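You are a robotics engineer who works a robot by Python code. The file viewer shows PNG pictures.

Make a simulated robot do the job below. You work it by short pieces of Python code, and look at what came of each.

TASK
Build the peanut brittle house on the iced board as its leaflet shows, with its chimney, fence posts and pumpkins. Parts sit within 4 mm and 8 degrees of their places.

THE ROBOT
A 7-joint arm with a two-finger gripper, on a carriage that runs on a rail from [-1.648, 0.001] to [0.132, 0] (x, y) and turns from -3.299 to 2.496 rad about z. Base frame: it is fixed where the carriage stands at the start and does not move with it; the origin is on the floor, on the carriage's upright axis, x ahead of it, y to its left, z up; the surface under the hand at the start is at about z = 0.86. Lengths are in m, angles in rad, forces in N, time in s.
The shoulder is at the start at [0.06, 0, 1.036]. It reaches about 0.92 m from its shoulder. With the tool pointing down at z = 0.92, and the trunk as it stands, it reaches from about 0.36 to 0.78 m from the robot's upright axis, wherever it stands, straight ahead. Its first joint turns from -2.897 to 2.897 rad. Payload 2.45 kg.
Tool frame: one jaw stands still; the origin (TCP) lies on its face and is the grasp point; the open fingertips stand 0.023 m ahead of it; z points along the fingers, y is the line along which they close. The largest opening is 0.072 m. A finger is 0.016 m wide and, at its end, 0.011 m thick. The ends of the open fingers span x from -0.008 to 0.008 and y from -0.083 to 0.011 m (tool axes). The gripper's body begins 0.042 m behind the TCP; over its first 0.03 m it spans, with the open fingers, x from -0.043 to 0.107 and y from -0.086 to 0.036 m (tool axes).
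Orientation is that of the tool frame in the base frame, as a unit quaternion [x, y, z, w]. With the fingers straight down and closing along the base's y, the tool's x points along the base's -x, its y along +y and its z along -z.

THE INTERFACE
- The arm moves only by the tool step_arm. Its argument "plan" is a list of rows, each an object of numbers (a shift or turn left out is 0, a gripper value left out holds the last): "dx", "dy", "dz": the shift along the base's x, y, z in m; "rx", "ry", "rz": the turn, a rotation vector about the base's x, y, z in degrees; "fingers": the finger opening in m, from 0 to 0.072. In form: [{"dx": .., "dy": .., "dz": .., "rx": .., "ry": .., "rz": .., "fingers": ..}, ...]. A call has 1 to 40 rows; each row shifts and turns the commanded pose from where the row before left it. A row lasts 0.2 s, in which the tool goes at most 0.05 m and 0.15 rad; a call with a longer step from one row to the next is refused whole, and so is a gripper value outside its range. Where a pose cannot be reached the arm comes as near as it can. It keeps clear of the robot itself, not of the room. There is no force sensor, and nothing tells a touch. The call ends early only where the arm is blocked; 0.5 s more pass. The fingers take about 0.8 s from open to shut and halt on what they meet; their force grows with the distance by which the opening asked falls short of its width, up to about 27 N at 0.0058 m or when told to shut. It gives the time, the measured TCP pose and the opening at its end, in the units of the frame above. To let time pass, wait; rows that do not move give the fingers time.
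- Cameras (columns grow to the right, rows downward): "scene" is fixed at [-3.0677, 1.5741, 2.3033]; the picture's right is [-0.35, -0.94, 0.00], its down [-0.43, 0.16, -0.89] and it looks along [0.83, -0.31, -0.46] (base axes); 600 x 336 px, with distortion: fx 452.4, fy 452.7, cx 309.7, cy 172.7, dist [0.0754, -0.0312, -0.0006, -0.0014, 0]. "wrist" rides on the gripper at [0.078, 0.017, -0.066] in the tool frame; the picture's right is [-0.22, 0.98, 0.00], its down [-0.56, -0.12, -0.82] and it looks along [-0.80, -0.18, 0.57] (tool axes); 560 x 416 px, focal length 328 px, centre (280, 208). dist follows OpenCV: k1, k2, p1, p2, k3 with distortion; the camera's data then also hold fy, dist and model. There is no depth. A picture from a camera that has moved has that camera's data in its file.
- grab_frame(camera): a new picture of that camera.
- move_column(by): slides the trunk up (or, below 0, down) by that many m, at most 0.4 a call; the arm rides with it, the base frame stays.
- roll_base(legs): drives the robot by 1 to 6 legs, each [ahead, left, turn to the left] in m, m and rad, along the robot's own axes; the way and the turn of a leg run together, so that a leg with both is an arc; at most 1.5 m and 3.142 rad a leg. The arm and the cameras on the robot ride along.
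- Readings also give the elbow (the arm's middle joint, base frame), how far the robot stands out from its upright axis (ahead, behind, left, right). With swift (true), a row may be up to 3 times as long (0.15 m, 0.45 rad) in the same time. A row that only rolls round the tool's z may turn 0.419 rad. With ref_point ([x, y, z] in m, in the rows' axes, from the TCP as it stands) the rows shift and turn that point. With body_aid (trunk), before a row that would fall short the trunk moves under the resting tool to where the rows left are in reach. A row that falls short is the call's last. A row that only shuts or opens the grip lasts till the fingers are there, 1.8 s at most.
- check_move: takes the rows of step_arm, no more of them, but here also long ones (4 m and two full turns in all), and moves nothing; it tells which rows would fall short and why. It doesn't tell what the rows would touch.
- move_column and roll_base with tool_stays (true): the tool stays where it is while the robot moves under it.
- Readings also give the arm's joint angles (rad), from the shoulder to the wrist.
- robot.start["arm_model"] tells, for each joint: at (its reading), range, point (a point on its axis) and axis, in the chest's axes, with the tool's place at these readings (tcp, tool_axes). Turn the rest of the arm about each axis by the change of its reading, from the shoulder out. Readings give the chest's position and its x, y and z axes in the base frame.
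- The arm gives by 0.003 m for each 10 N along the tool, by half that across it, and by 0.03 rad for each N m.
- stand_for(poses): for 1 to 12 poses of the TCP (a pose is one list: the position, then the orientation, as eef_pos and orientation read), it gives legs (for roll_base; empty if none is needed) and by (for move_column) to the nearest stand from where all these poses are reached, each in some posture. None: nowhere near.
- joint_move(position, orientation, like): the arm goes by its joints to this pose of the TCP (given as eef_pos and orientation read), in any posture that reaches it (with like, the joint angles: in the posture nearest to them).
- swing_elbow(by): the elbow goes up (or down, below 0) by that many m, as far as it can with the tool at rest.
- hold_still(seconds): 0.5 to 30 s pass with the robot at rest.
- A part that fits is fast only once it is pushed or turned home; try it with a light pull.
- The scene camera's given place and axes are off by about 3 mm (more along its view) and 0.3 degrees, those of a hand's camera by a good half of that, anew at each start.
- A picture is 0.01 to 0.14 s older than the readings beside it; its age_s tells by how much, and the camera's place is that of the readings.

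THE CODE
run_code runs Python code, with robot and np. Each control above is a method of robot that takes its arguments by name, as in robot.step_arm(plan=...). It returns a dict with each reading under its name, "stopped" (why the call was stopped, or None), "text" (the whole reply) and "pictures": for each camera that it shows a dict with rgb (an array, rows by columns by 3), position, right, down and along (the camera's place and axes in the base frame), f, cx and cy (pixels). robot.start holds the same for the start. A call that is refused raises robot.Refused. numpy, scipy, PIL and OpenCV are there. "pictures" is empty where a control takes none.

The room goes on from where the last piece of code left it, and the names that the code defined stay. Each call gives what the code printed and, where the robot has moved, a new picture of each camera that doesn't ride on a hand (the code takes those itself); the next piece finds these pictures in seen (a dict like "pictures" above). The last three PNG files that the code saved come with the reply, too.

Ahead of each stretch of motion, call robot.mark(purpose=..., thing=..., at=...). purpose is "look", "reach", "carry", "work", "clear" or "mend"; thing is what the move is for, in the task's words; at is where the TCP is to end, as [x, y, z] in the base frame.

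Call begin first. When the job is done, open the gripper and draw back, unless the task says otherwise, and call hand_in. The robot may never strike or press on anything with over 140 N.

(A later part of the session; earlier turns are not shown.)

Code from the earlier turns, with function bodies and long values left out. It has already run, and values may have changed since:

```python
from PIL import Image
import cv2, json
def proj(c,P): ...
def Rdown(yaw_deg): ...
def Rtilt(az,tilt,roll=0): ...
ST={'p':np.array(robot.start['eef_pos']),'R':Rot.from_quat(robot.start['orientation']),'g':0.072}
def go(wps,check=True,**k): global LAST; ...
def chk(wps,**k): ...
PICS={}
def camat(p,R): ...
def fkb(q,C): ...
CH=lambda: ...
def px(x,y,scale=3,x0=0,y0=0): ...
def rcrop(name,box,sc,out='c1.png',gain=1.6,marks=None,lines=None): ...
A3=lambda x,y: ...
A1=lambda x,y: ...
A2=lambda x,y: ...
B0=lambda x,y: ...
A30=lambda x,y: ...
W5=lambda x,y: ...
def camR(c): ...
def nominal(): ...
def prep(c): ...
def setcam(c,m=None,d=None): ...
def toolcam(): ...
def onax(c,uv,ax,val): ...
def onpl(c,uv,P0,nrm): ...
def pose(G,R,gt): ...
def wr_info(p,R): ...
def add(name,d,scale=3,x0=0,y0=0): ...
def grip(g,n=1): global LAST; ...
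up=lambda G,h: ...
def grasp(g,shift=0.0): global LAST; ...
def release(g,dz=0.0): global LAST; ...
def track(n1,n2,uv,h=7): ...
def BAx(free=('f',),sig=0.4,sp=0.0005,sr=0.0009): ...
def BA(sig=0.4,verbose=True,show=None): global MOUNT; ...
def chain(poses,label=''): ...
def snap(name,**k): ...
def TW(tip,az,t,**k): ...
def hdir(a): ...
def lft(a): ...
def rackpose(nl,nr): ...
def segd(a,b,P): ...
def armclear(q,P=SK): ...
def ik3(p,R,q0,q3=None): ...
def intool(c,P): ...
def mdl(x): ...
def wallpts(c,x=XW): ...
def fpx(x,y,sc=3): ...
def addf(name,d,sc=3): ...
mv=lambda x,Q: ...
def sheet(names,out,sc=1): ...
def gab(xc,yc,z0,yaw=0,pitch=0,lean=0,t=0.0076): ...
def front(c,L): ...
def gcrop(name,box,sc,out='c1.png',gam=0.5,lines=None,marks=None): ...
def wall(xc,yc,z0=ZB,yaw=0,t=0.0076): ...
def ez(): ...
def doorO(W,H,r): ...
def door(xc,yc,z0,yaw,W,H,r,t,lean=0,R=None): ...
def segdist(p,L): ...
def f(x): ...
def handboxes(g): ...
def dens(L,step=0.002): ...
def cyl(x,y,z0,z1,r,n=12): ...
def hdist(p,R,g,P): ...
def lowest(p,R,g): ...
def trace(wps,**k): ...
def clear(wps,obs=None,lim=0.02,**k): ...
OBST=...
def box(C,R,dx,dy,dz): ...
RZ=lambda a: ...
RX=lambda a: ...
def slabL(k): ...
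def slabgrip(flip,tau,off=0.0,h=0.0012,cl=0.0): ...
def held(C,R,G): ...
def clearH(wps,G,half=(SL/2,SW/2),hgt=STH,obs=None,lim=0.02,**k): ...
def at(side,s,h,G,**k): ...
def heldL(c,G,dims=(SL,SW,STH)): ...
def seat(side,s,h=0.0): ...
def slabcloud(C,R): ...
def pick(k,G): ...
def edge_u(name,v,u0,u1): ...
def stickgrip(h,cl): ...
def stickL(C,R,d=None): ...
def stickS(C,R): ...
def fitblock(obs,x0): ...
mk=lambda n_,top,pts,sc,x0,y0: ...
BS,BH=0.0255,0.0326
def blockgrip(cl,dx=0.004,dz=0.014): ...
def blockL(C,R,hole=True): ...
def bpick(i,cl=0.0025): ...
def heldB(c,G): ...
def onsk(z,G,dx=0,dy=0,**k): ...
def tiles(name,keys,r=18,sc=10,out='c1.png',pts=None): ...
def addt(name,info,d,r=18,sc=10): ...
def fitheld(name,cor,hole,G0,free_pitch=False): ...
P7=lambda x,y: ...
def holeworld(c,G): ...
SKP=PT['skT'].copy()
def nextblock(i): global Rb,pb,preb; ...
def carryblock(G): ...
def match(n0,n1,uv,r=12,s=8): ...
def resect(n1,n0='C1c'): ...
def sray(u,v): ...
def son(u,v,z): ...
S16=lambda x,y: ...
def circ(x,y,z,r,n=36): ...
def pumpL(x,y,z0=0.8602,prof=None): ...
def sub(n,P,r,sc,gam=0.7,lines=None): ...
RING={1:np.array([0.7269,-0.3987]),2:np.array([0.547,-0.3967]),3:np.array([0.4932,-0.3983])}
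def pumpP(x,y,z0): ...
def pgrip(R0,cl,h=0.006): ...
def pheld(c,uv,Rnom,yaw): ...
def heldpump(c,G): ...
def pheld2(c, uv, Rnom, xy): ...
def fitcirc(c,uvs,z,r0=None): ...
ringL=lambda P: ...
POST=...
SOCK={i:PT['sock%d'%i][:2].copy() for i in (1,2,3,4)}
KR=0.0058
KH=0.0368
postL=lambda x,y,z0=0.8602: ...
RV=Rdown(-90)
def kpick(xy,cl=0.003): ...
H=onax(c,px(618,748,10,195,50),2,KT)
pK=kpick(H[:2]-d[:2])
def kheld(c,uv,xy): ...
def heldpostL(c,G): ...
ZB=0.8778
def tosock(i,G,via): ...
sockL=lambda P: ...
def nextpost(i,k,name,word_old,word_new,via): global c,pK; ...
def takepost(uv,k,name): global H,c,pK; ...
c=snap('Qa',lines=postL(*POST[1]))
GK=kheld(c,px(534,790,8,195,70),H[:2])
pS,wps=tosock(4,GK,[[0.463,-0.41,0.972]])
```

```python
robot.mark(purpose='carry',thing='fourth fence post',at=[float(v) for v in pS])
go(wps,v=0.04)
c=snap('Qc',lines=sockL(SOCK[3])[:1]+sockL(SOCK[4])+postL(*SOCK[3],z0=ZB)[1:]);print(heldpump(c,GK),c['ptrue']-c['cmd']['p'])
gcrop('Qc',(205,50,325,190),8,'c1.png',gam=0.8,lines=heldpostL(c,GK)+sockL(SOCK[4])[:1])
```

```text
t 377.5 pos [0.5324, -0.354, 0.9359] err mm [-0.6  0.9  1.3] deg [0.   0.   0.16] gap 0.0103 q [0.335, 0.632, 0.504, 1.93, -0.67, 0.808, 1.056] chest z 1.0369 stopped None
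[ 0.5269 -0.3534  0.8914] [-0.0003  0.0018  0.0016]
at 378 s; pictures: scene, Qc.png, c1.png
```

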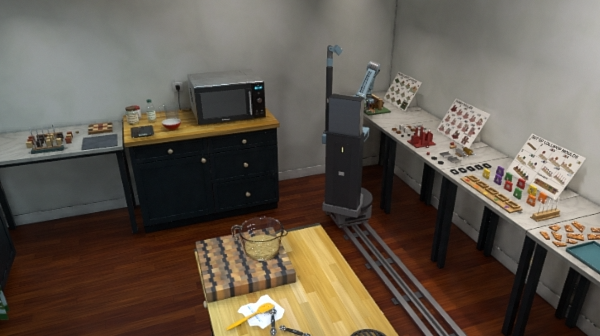

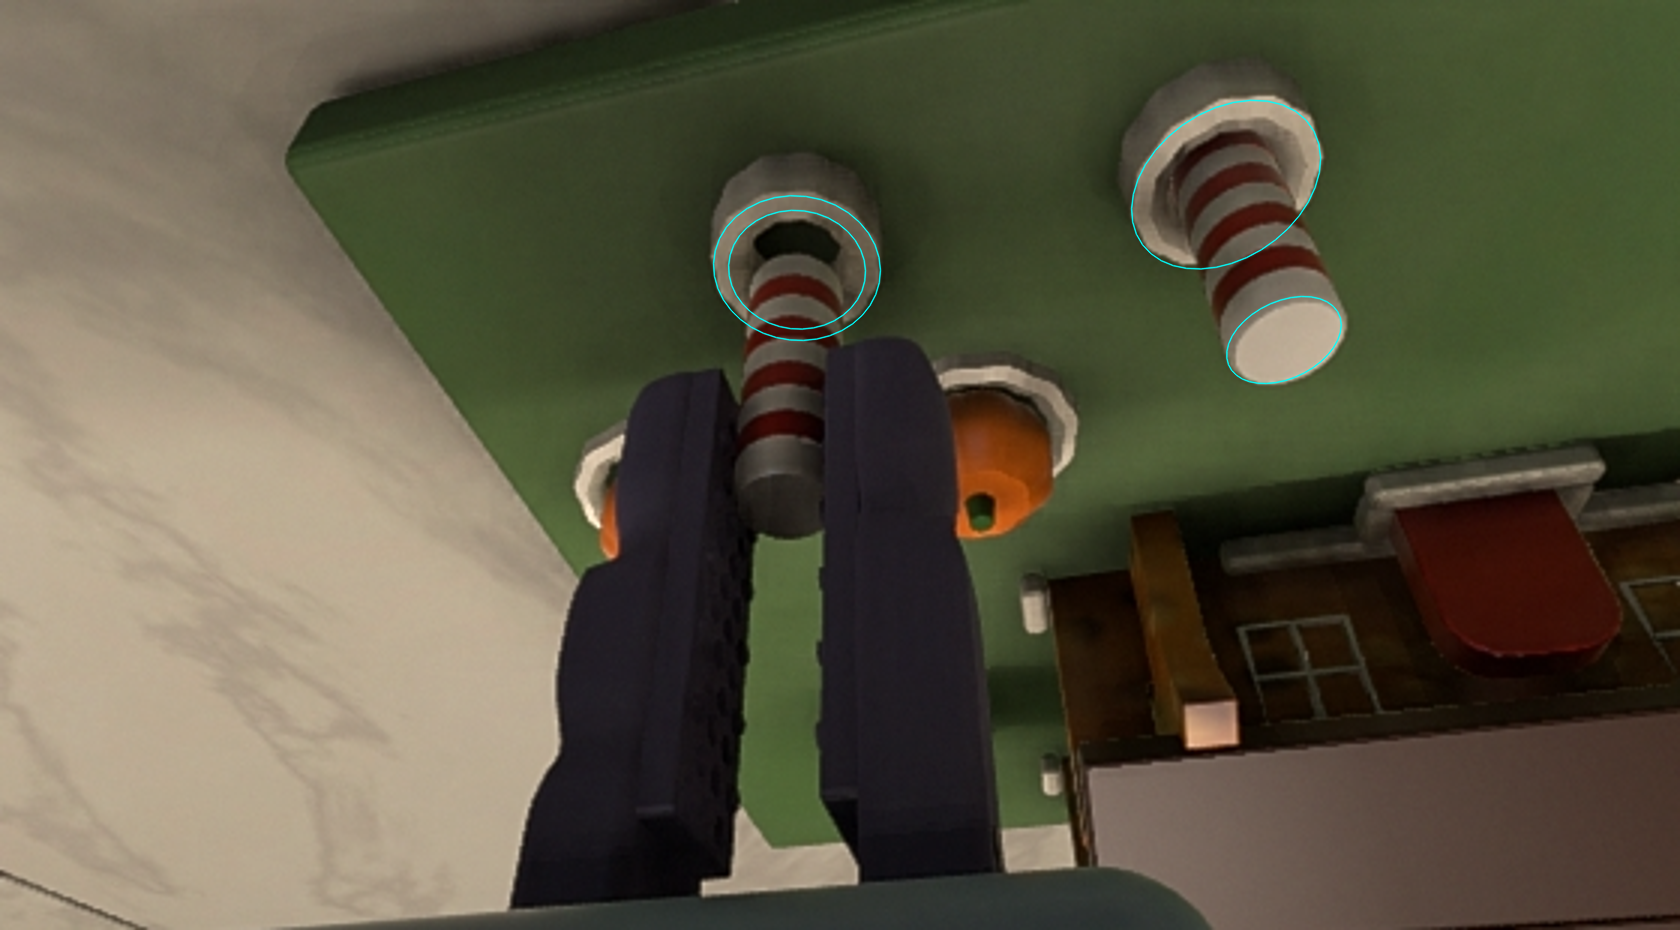

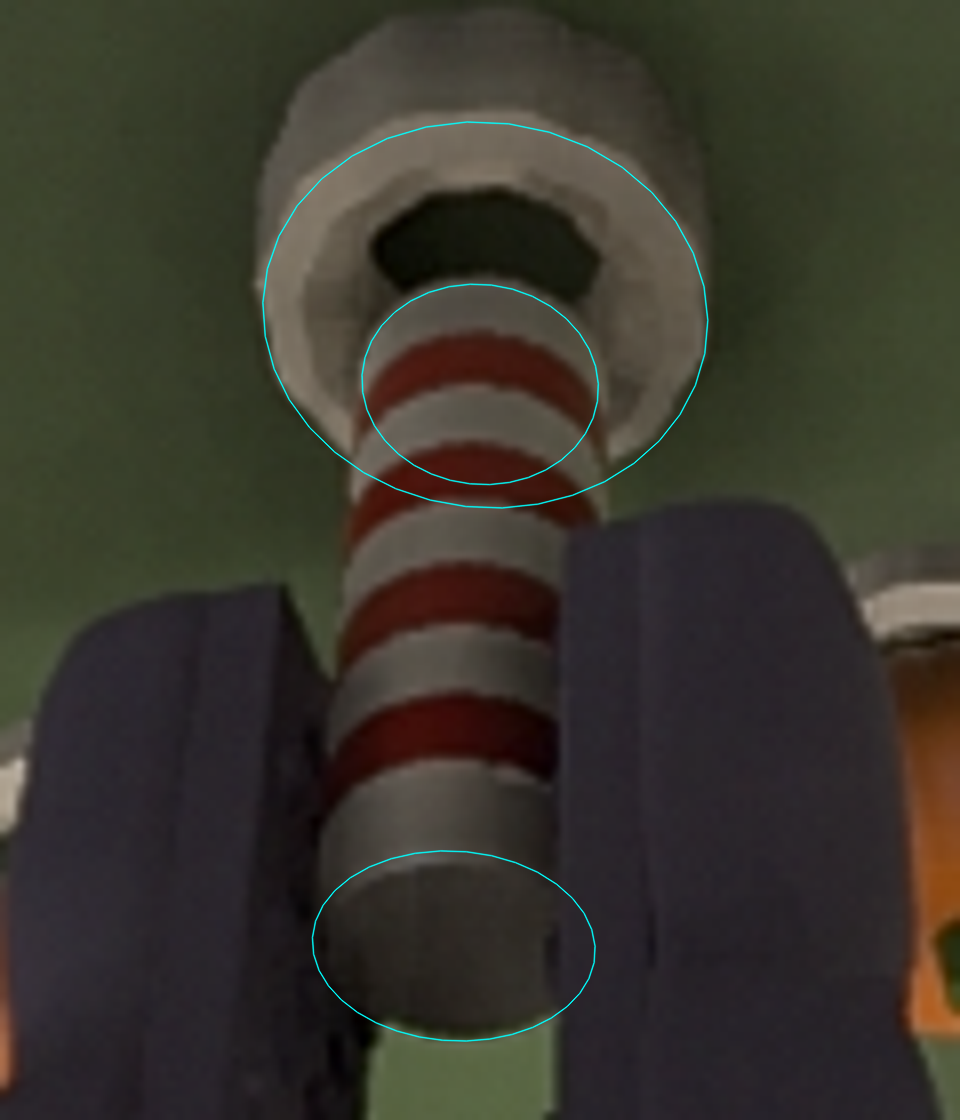

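```python
p0=ST['p'].copy();cor=np.array([0.0,-0.0001,0])
go([dict(p=p0+cor+[0,0,-0.0137],v=0.005)]);print(ez())
c=snap('Qd',save=False);print(heldpump(c,GK),c['ptrue']-c['cmd']['p'])
gcrop('Qd',(205,50,325,190),6,'c1.png',gam=0.8,lines=heldpostL(c,GK)+sockL(SOCK[4])[:1])
OBST['inS4']=cyl(*SOCK[4],ZB,ZB+KH,KR)
def simview(p,R):
    tc=toolcam();cc=dict(position=p+R.apply(tc['position']),right=R.apply(tc['right']),down=R.apply(tc['down']),along=R.apply(tc['along']),f=328.5,cx=280.,cy=208.)
    I=np.full((416,560,3),200,np.uint8)
    for n,P in OBST.items():
        if n in('leaflet','neigh'): continue
        for u,v in proj(cc,P): 
            if 0<=u<560 and 0<=v<416: cv2.circle(I,(int(u),int(v)),1,(0,120,0) if n=='board' else (150,60,0) if 'pump' not in n and 'inS' not in n else (255,0,0),-1)
    for lo,hi in [handboxes(0.072)[k] for k in('fixtip','fix','movtip','mov')]:
        Q=proj(tc,np.array([[(lo,hi)[i][0],(lo,hi)[j][1],(lo,hi)[k][2]] for i in (0,1) for j in (0,1) for k in (0,1)]))
        cv2.polylines(I,[cv2.convexHull(Q.astype(np.int32))],True,(0,0,255),2)
    cv2.line(I,(0,295),(560,295),(0,0,255),2);return I
C=[([0.53,-0.32,1.10],Rdown(-90)),([0.53,-0.33,1.12],Rtilt(-75,10)),([0.52,-0.33,1.12],Rtilt(-60,15)),([0.52,-0.31,1.09],Rtilt(-45,10)),([0.52,-0.33,1.12],Rtilt(-30,5)),([0.45,-0.33,1.12],Rtilt(-70,0))]
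A=[simview(np.array(p),R) for p,R in C]
Image.fromarray(np.vstack([np.hstack(A[:3]),np.hstack(A[3:])])).save('c2.png')
```

```text
t 378.4 pos [0.5317, -0.3535, 0.9232] err mm [-1.3  1.5  2.3] deg [0.   0.   0.16] gap 0.0103 q [0.323, 0.653, 0.487, 1.937, -0.677, 0.775, 1.079] chest z 1.037 stopped None
[-1.2609  1.5126  2.3202]
[ 0.5268 -0.3541  0.8782] [-0.0004  0.0012  0.0021]
at 378 s; pictures: scene, c1.png, c2.png
```

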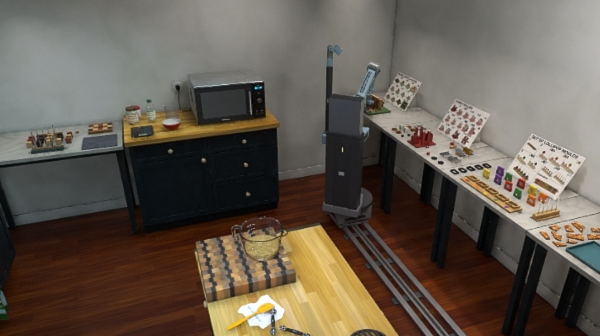

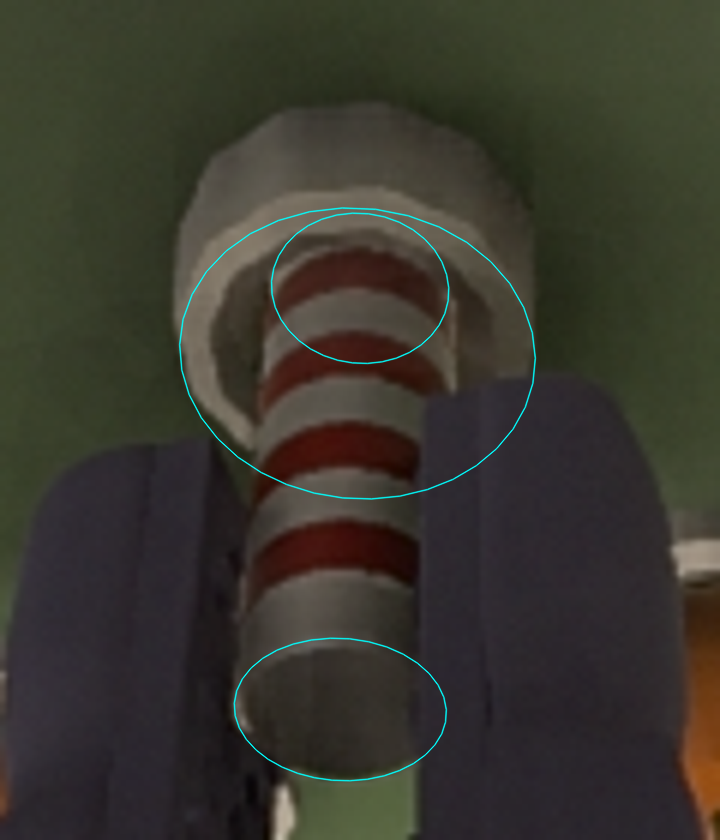

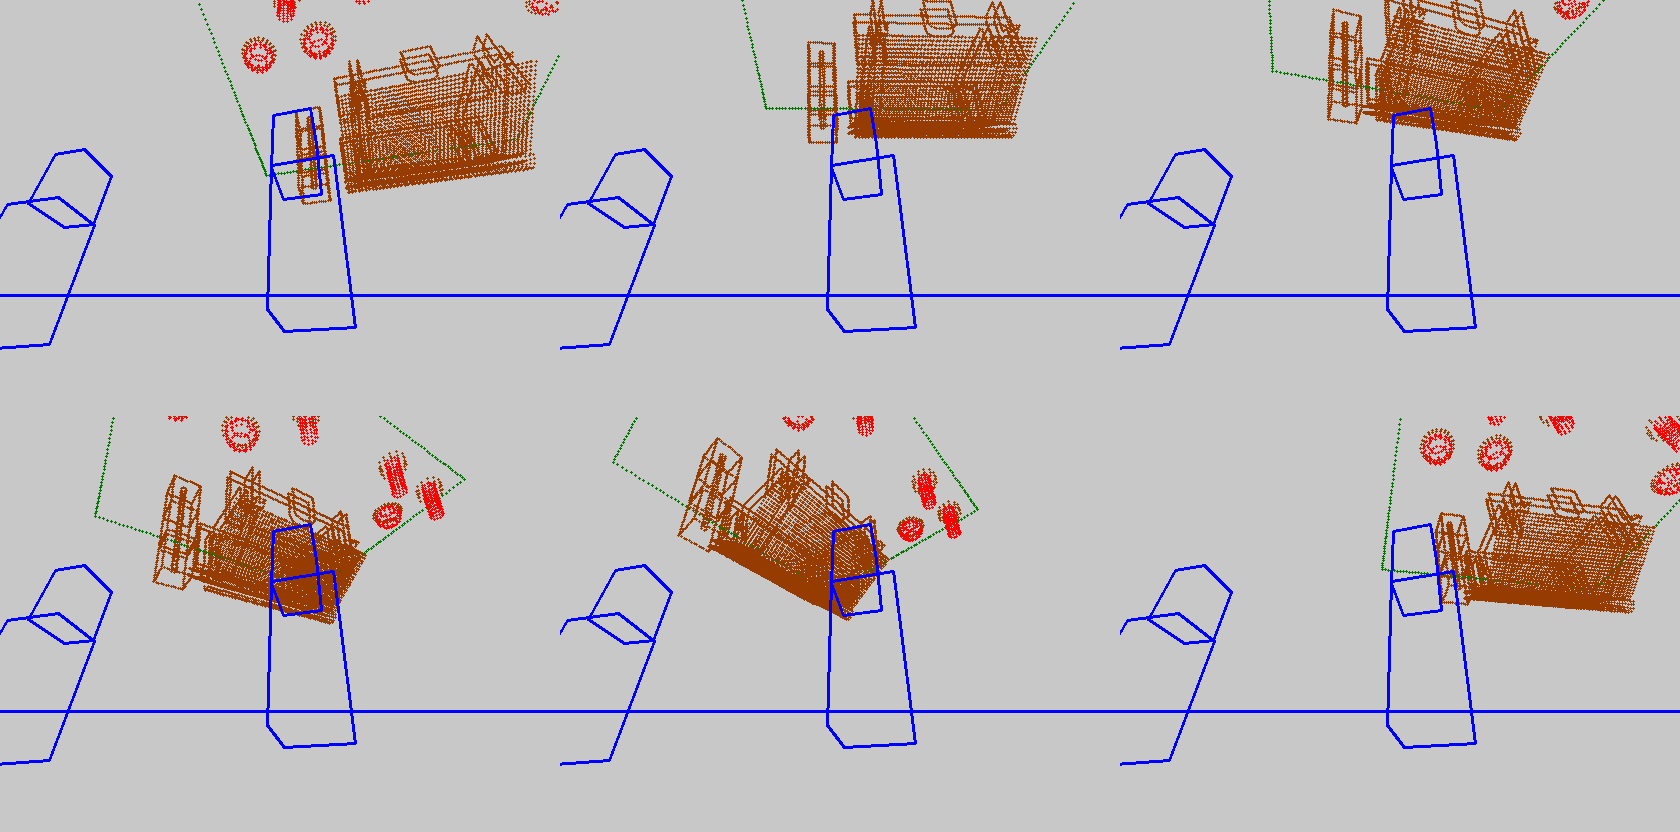

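```python
C=[([0.52,-0.27,1.10],Rdown(-80)),([0.47,-0.28,1.12],Rdown(-76)),([0.50,-0.26,1.12],Rdown(-84)),([0.54,-0.27,1.12],Rdown(-78)),([0.46,-0.27,1.14],Rdown(-76)),([0.55,-0.27,1.13],Rdown(-84))]
A=[simview(np.array(p),R) for p,R in C]
Image.fromarray(np.vstack([np.hstack(A[:3]),np.hstack(A[3:])])).save('c2.png')
```

```text
at 378 s; pictures: c2.png
```

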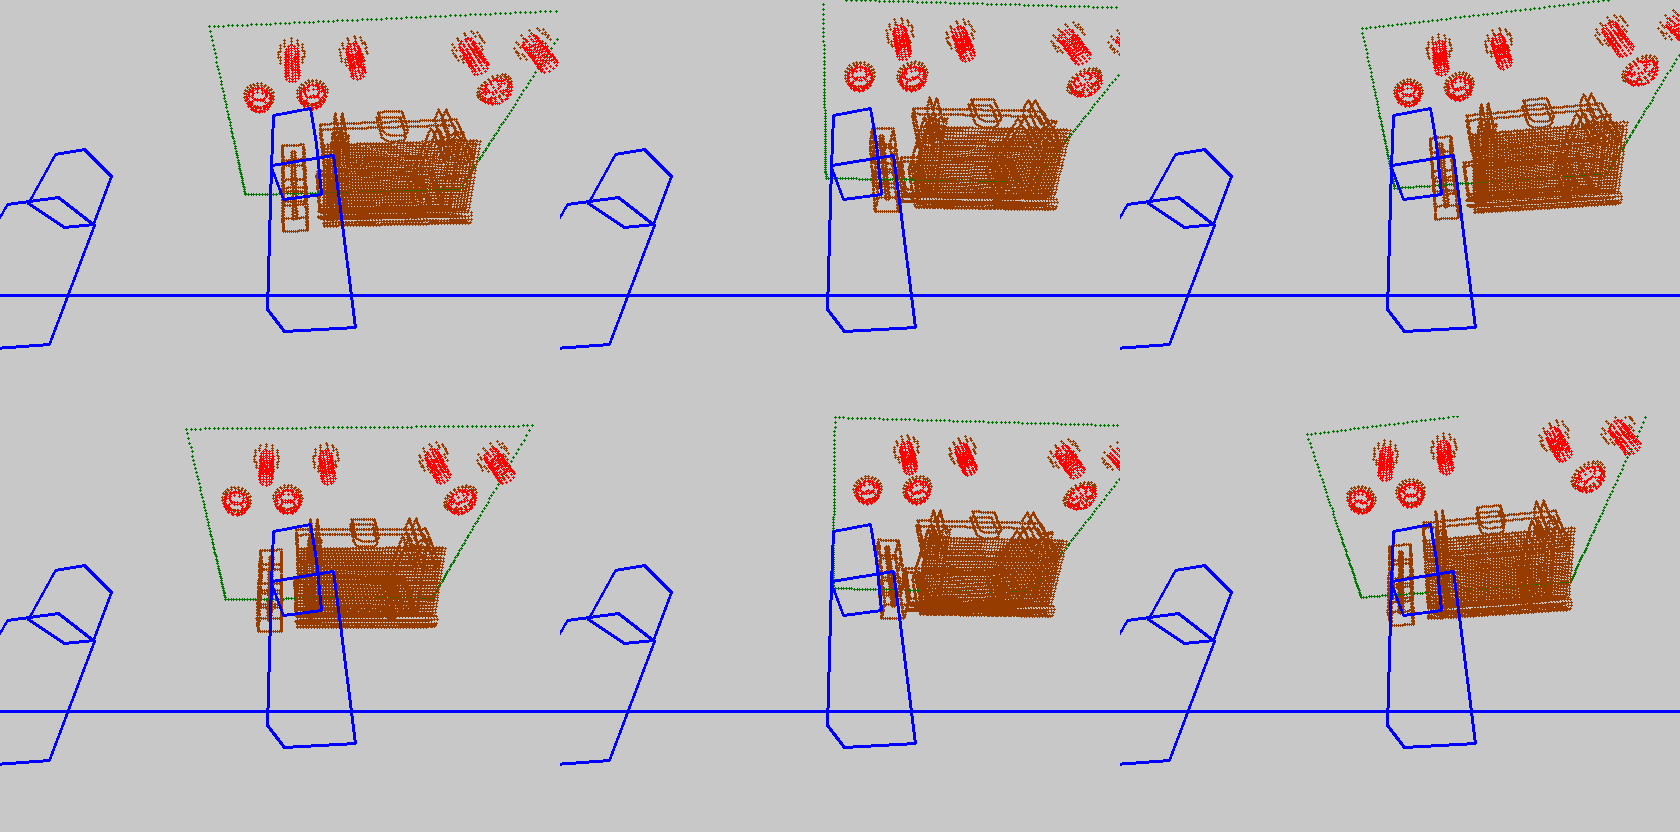

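```python
p0=ST['p']+[0,0,-0.0005];S0=dict(p=p0,R=RV,g=0.022)
w1=p0+[0.003,0,0.001];w2=w1+[0.001,0.002,0.05];pE=np.array([0.55,-0.275,1.10])
wps=[dict(p=w1,v=0.006,b=0.001),dict(p=w2,v=0.022,b=0.012),dict(p=pE,R=Rdown(-77),g=0.072)]
clear(wps,start=S0,v=0.04);r=chk(wps,v=0.04)
if 'every row is in reach' in r['text']:
    robot.mark(purpose='clear',thing='fourth fence post',at=[float(v) for v in pE])
    release(0.022,-0.0005)
    c=snap('Qe',save=False)
    go(wps,v=0.04)
    c=snap('End')
    gcrop('End',(160,0,560,260),4.5,'c1.png',gam=0.65)
```

```text
clearance: sockets 11.4 mm (fixtip, row 0.0/9); inS4 0.3 mm (fixtip, row 0.0/9) | lowest z 0.8974
9 rows
every row is in reach
t 379.3 pos [0.5313, -0.3532, 0.9215] err mm [-1.7  1.8  1.1] deg [0.   0.   0.16] gap 0.0217 q [0.321, 0.654, 0.485, 1.939, -0.679, 0.771, 1.082] chest z 1.0369 stopped None
t 381.5 pos [0.5492, -0.274, 1.1012] err mm [-0.8  1.   1.2] deg [-0.09  0.07 -0.09] gap 0.0721 q [0.358, 0.328, 0.698, 1.848, -0.583, 1.234, 0.689] chest z 1.0366 stopped None
at 381 s; pictures: scene, End.png, c1.png
```

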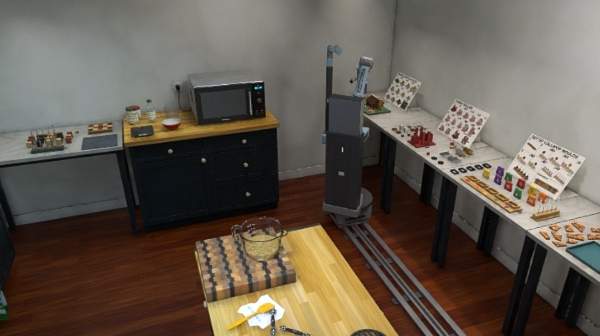

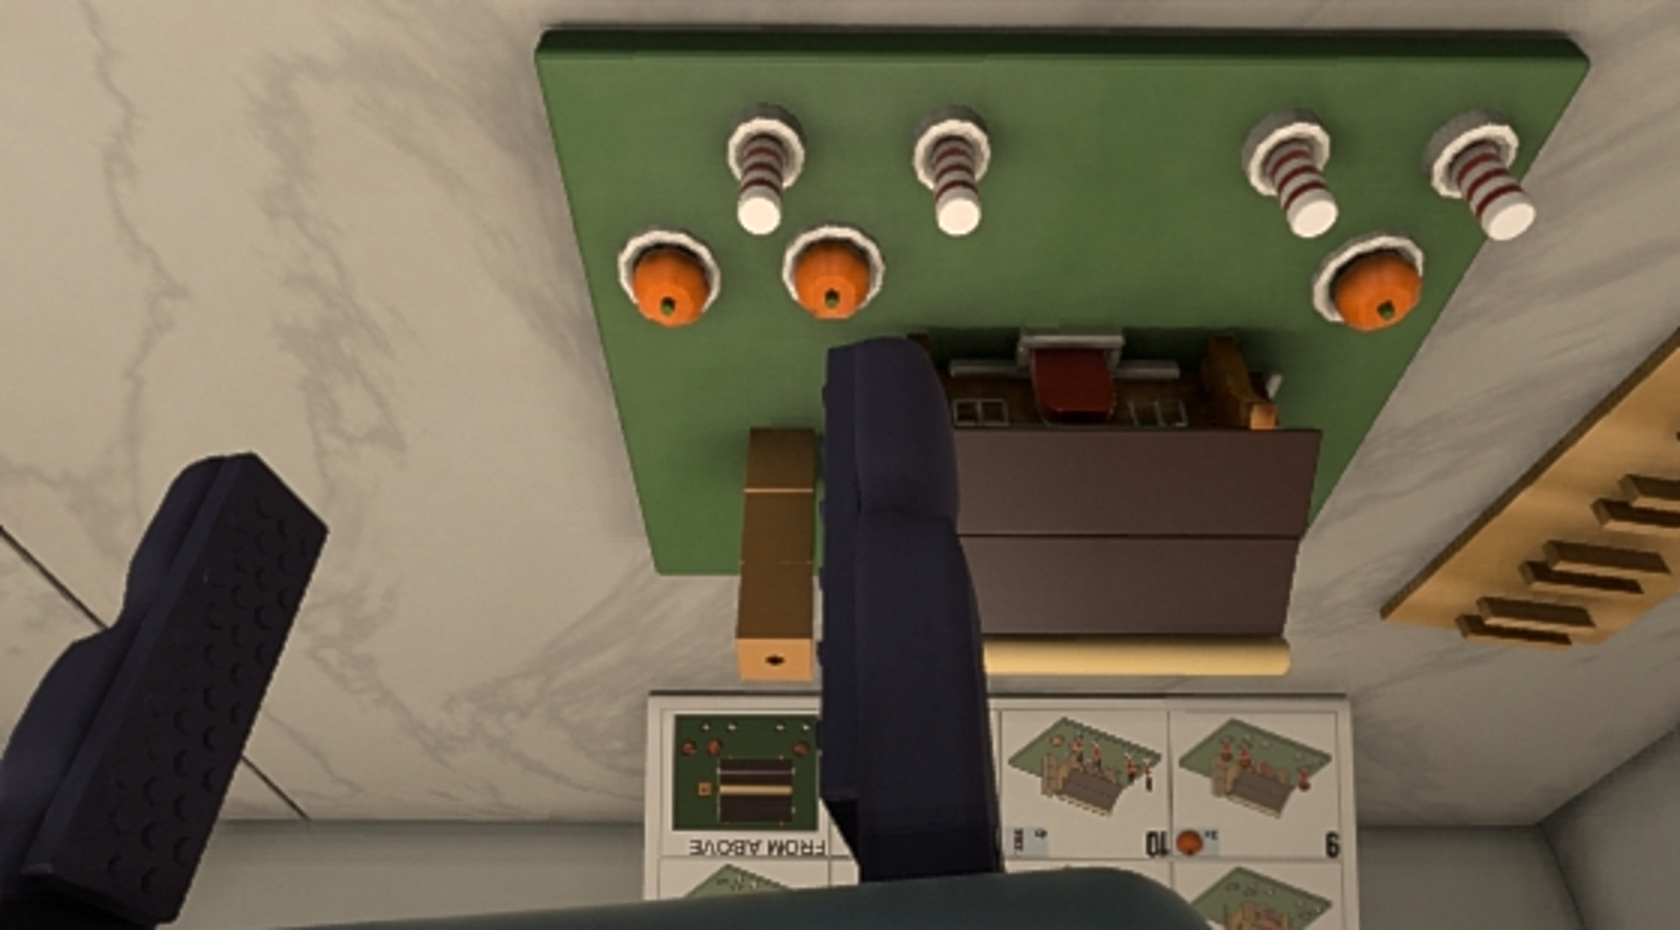

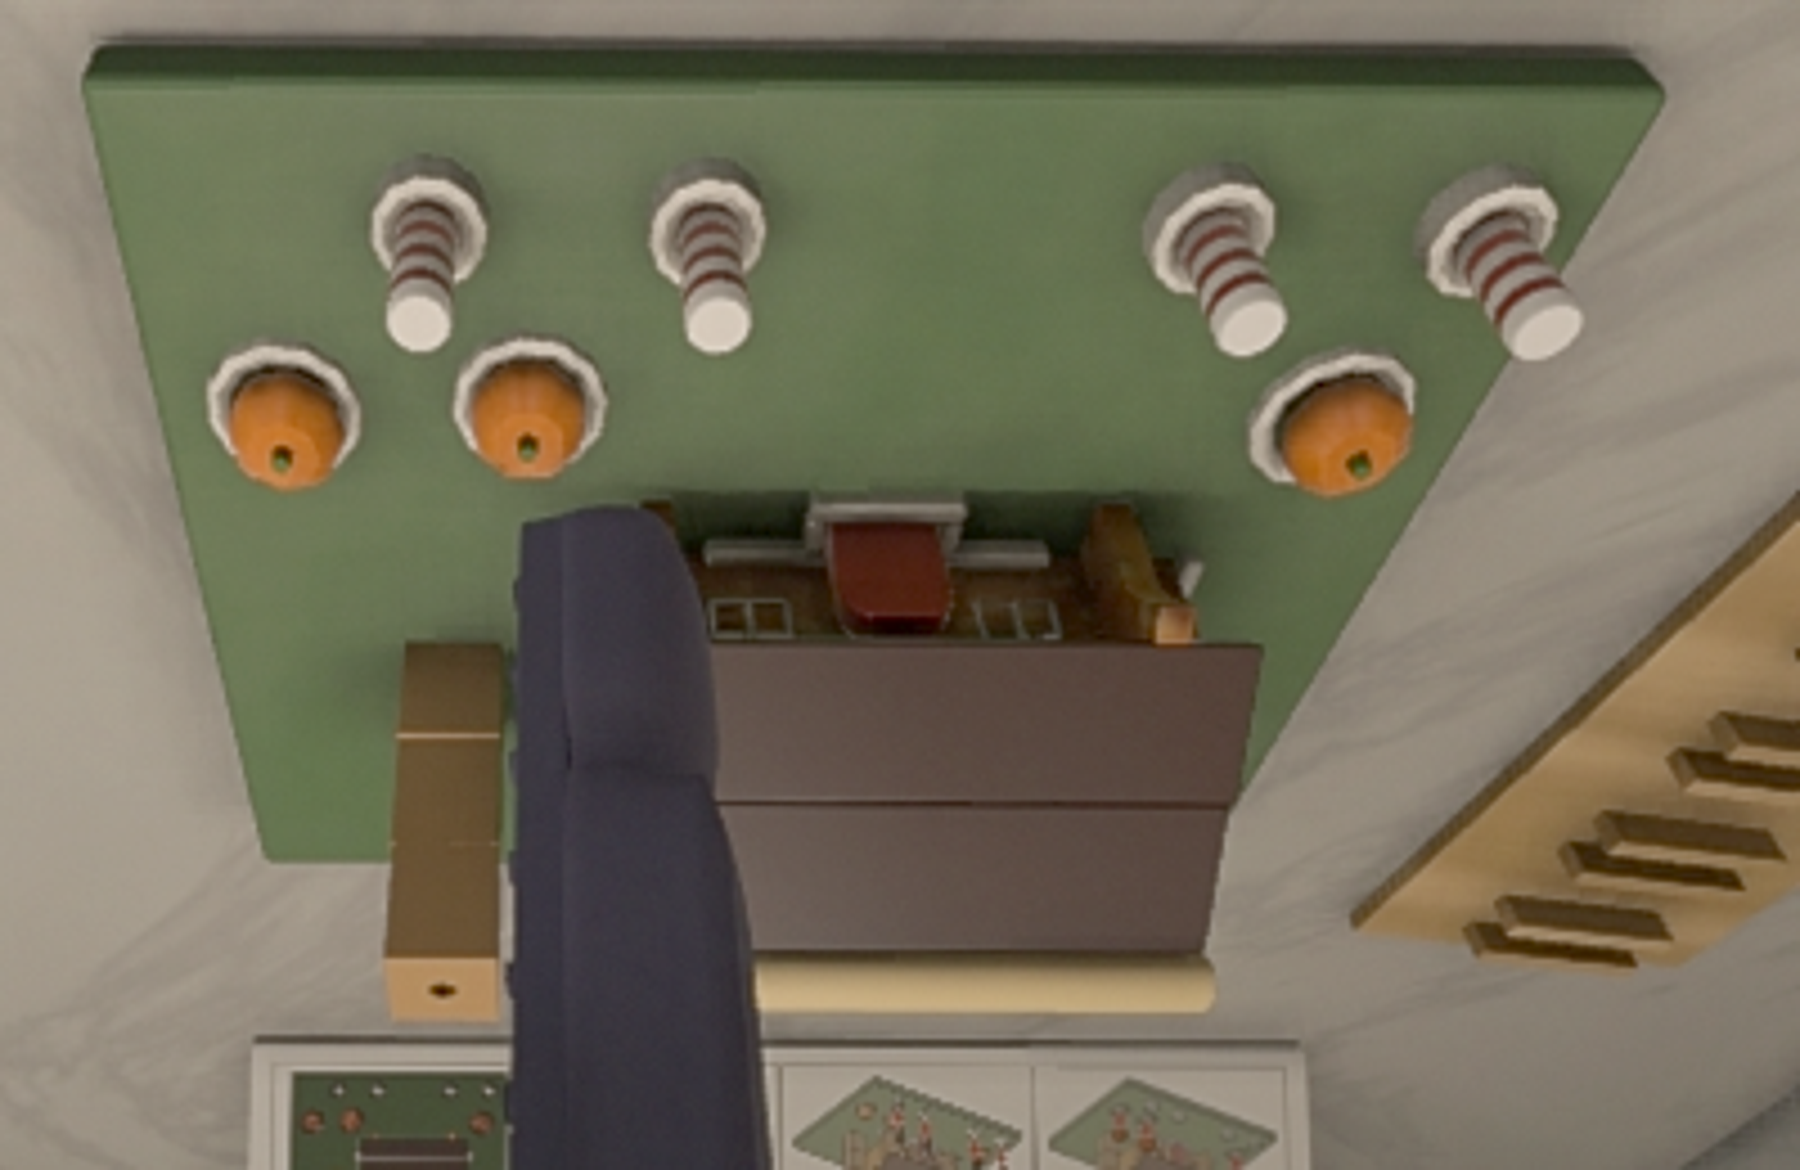

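```python
E=lambda x,y:px(x,y,4.5,160,0)
c=PICS['End']
# socket rim centres and post tops
S_=[(1492,238),(1213,237),(708,232),(429,230)];T_=[(1543,326),(1252,322),(717,323),(419,324)]
for i,(s,t) in enumerate(zip(S_,T_),1):
    a=onax(c,E(*s),2,0.8858);b=onax(c,E(*t),2,ZB+KH);print('post',i,'socket',a[:2],'top-socket mm',((b-a)[:2]*1000).round(1),'top-model',((b[:2]-SOCK[i])*1000).round(1))
for k,(s,t) in zip((1,2,3),[((1333,424),(1361,470)),((530,405),(527,451)),((284,412),(282,463))]):
    a=onax(c,E(*s),2,0.881);b=onax(c,E(*t),2,ZB+0.0206);print('pumpkin',k,'ring',a[:2],'stem-ring mm',((b-a)[:2]*1000).round(1),'stem-model',((b[:2]-RING[k])*1000).round(1))
Q=[onax(c,E(*uv),2,0.9815) for uv in ((386,957),(498,958),(498,1019),(391,1019),(443,991))];print('chimney top',np.array(Q)[:,:2],'yaw',np.degrees(np.arctan2(*(Q[1]-Q[0])[[1,0]])).round(1),SKP)
print('eave far corner',onax(c,E(1262,647),2,0.9285),'seam',onax(c,E(1230,804),2,0.950),'top',onax(c,E(1204,950),2,0.971),'ridge end',onax(c,E(1210,982),1,-0.484))
L=[circ(*SOCK[i],ZB+KH,KR) for i in SOCK]+[circ(*RING[k],ZB+0.0172,0.0075) for k in RING]+box([SKP[0],SKP[1],0.947],RZ(0),BS,BS,0.0345)
gcrop('End',(160,0,560,260),4.5,'c1.png',gam=0.65,lines=L)
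# leaflet's view from above, as seen in an earlier picture
I=gcrop('Va',(440,100,560,300),6,None,gam=0.7);Image.fromarray(I).save('c2.png')
```

```text
post 1 socket [ 0.7356 -0.3526] top-socket mm [-0.8 -0.5] top-model [-2.2  0.9]
post 2 socket [ 0.6808 -0.3529] top-socket mm [-0.2  0.1] top-model [-1.4  1. ]
post 3 socket [ 0.5815 -0.3527] top-socket mm [ 0.  -1.2] top-model [-0.4  0. ]
post 4 socket [ 0.5268 -0.3528] top-socket mm [-0.6 -1.8] top-model [-0.7 -0.6]
pumpkin 1 ring [ 0.7265 -0.3988] stem-ring mm [0.3 1. ] stem-model [-0.1  0.9]
pumpkin 2 ring [ 0.5466 -0.3955] stem-ring mm [-0.5  0.9] stem-model [-0.9  2.1]
pumpkin 3 ring [ 0.4918 -0.3978] stem-ring mm [ 1.3 -0.3] stem-model [-0.1  0.1]
chimney top [[ 0.5154 -0.4656]
 [ 0.5402 -0.4657]
 [ 0.5398 -0.4914]
 [ 0.5146 -0.4917]
 [ 0.5274 -0.4794]] yaw -0.3 [ 0.5268 -0.4834  0.9728]
eave far corner [ 0.7065 -0.4213  0.9285] seam [ 0.7045 -0.4487  0.95  ] top [ 0.7036 -0.4762  0.971 ] ridge end [ 0.707  -0.484   0.9747]
at 381 s; pictures: c1.png, c2.png
```

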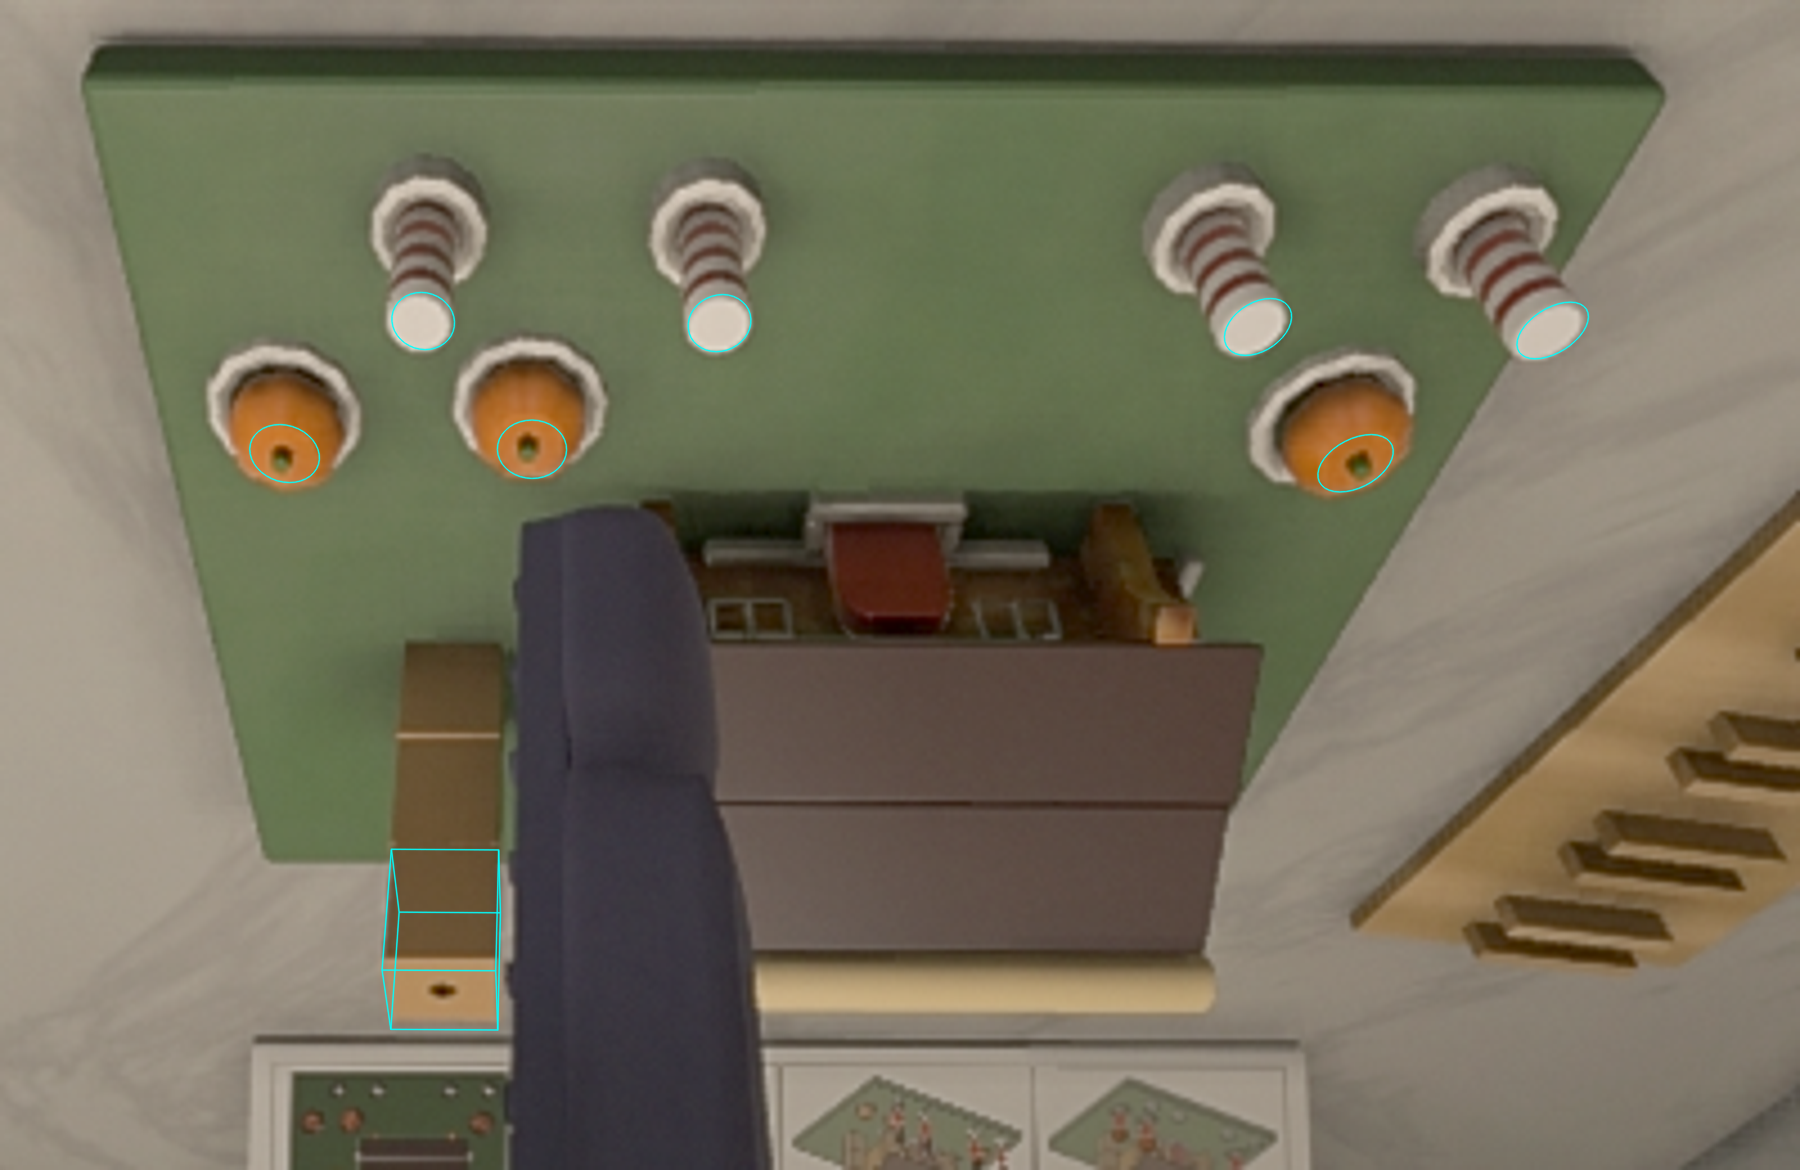

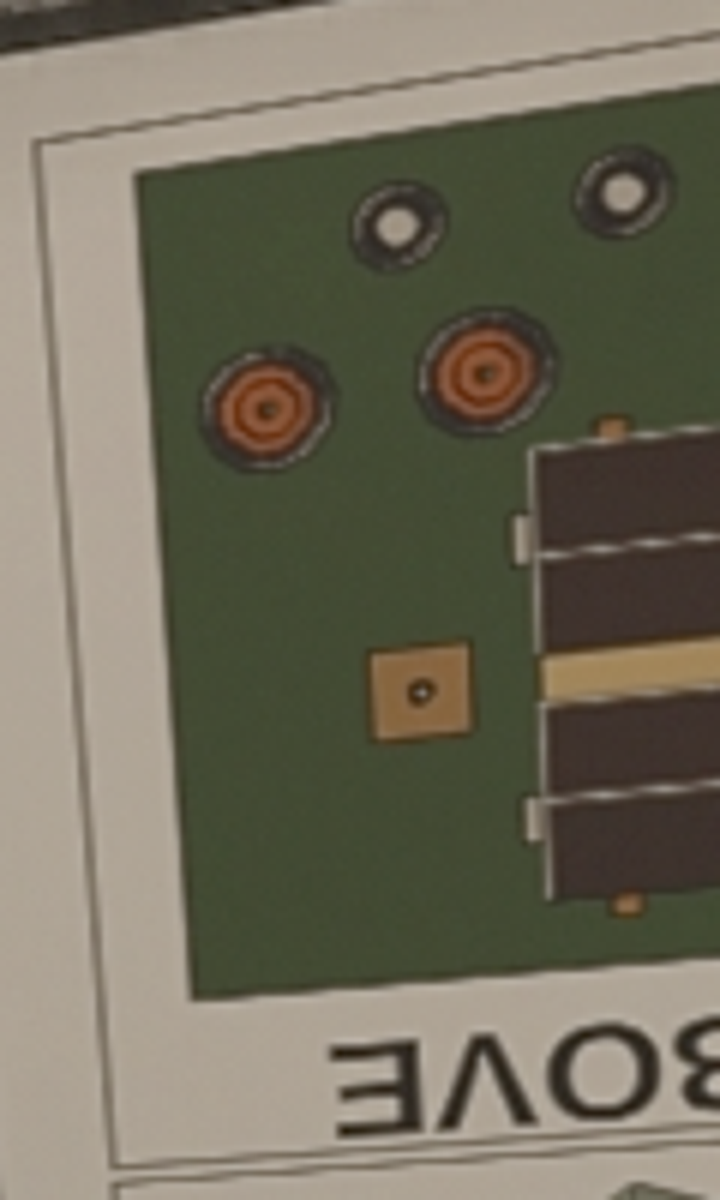

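Request:
hand_in()

```text
Handed in.
```

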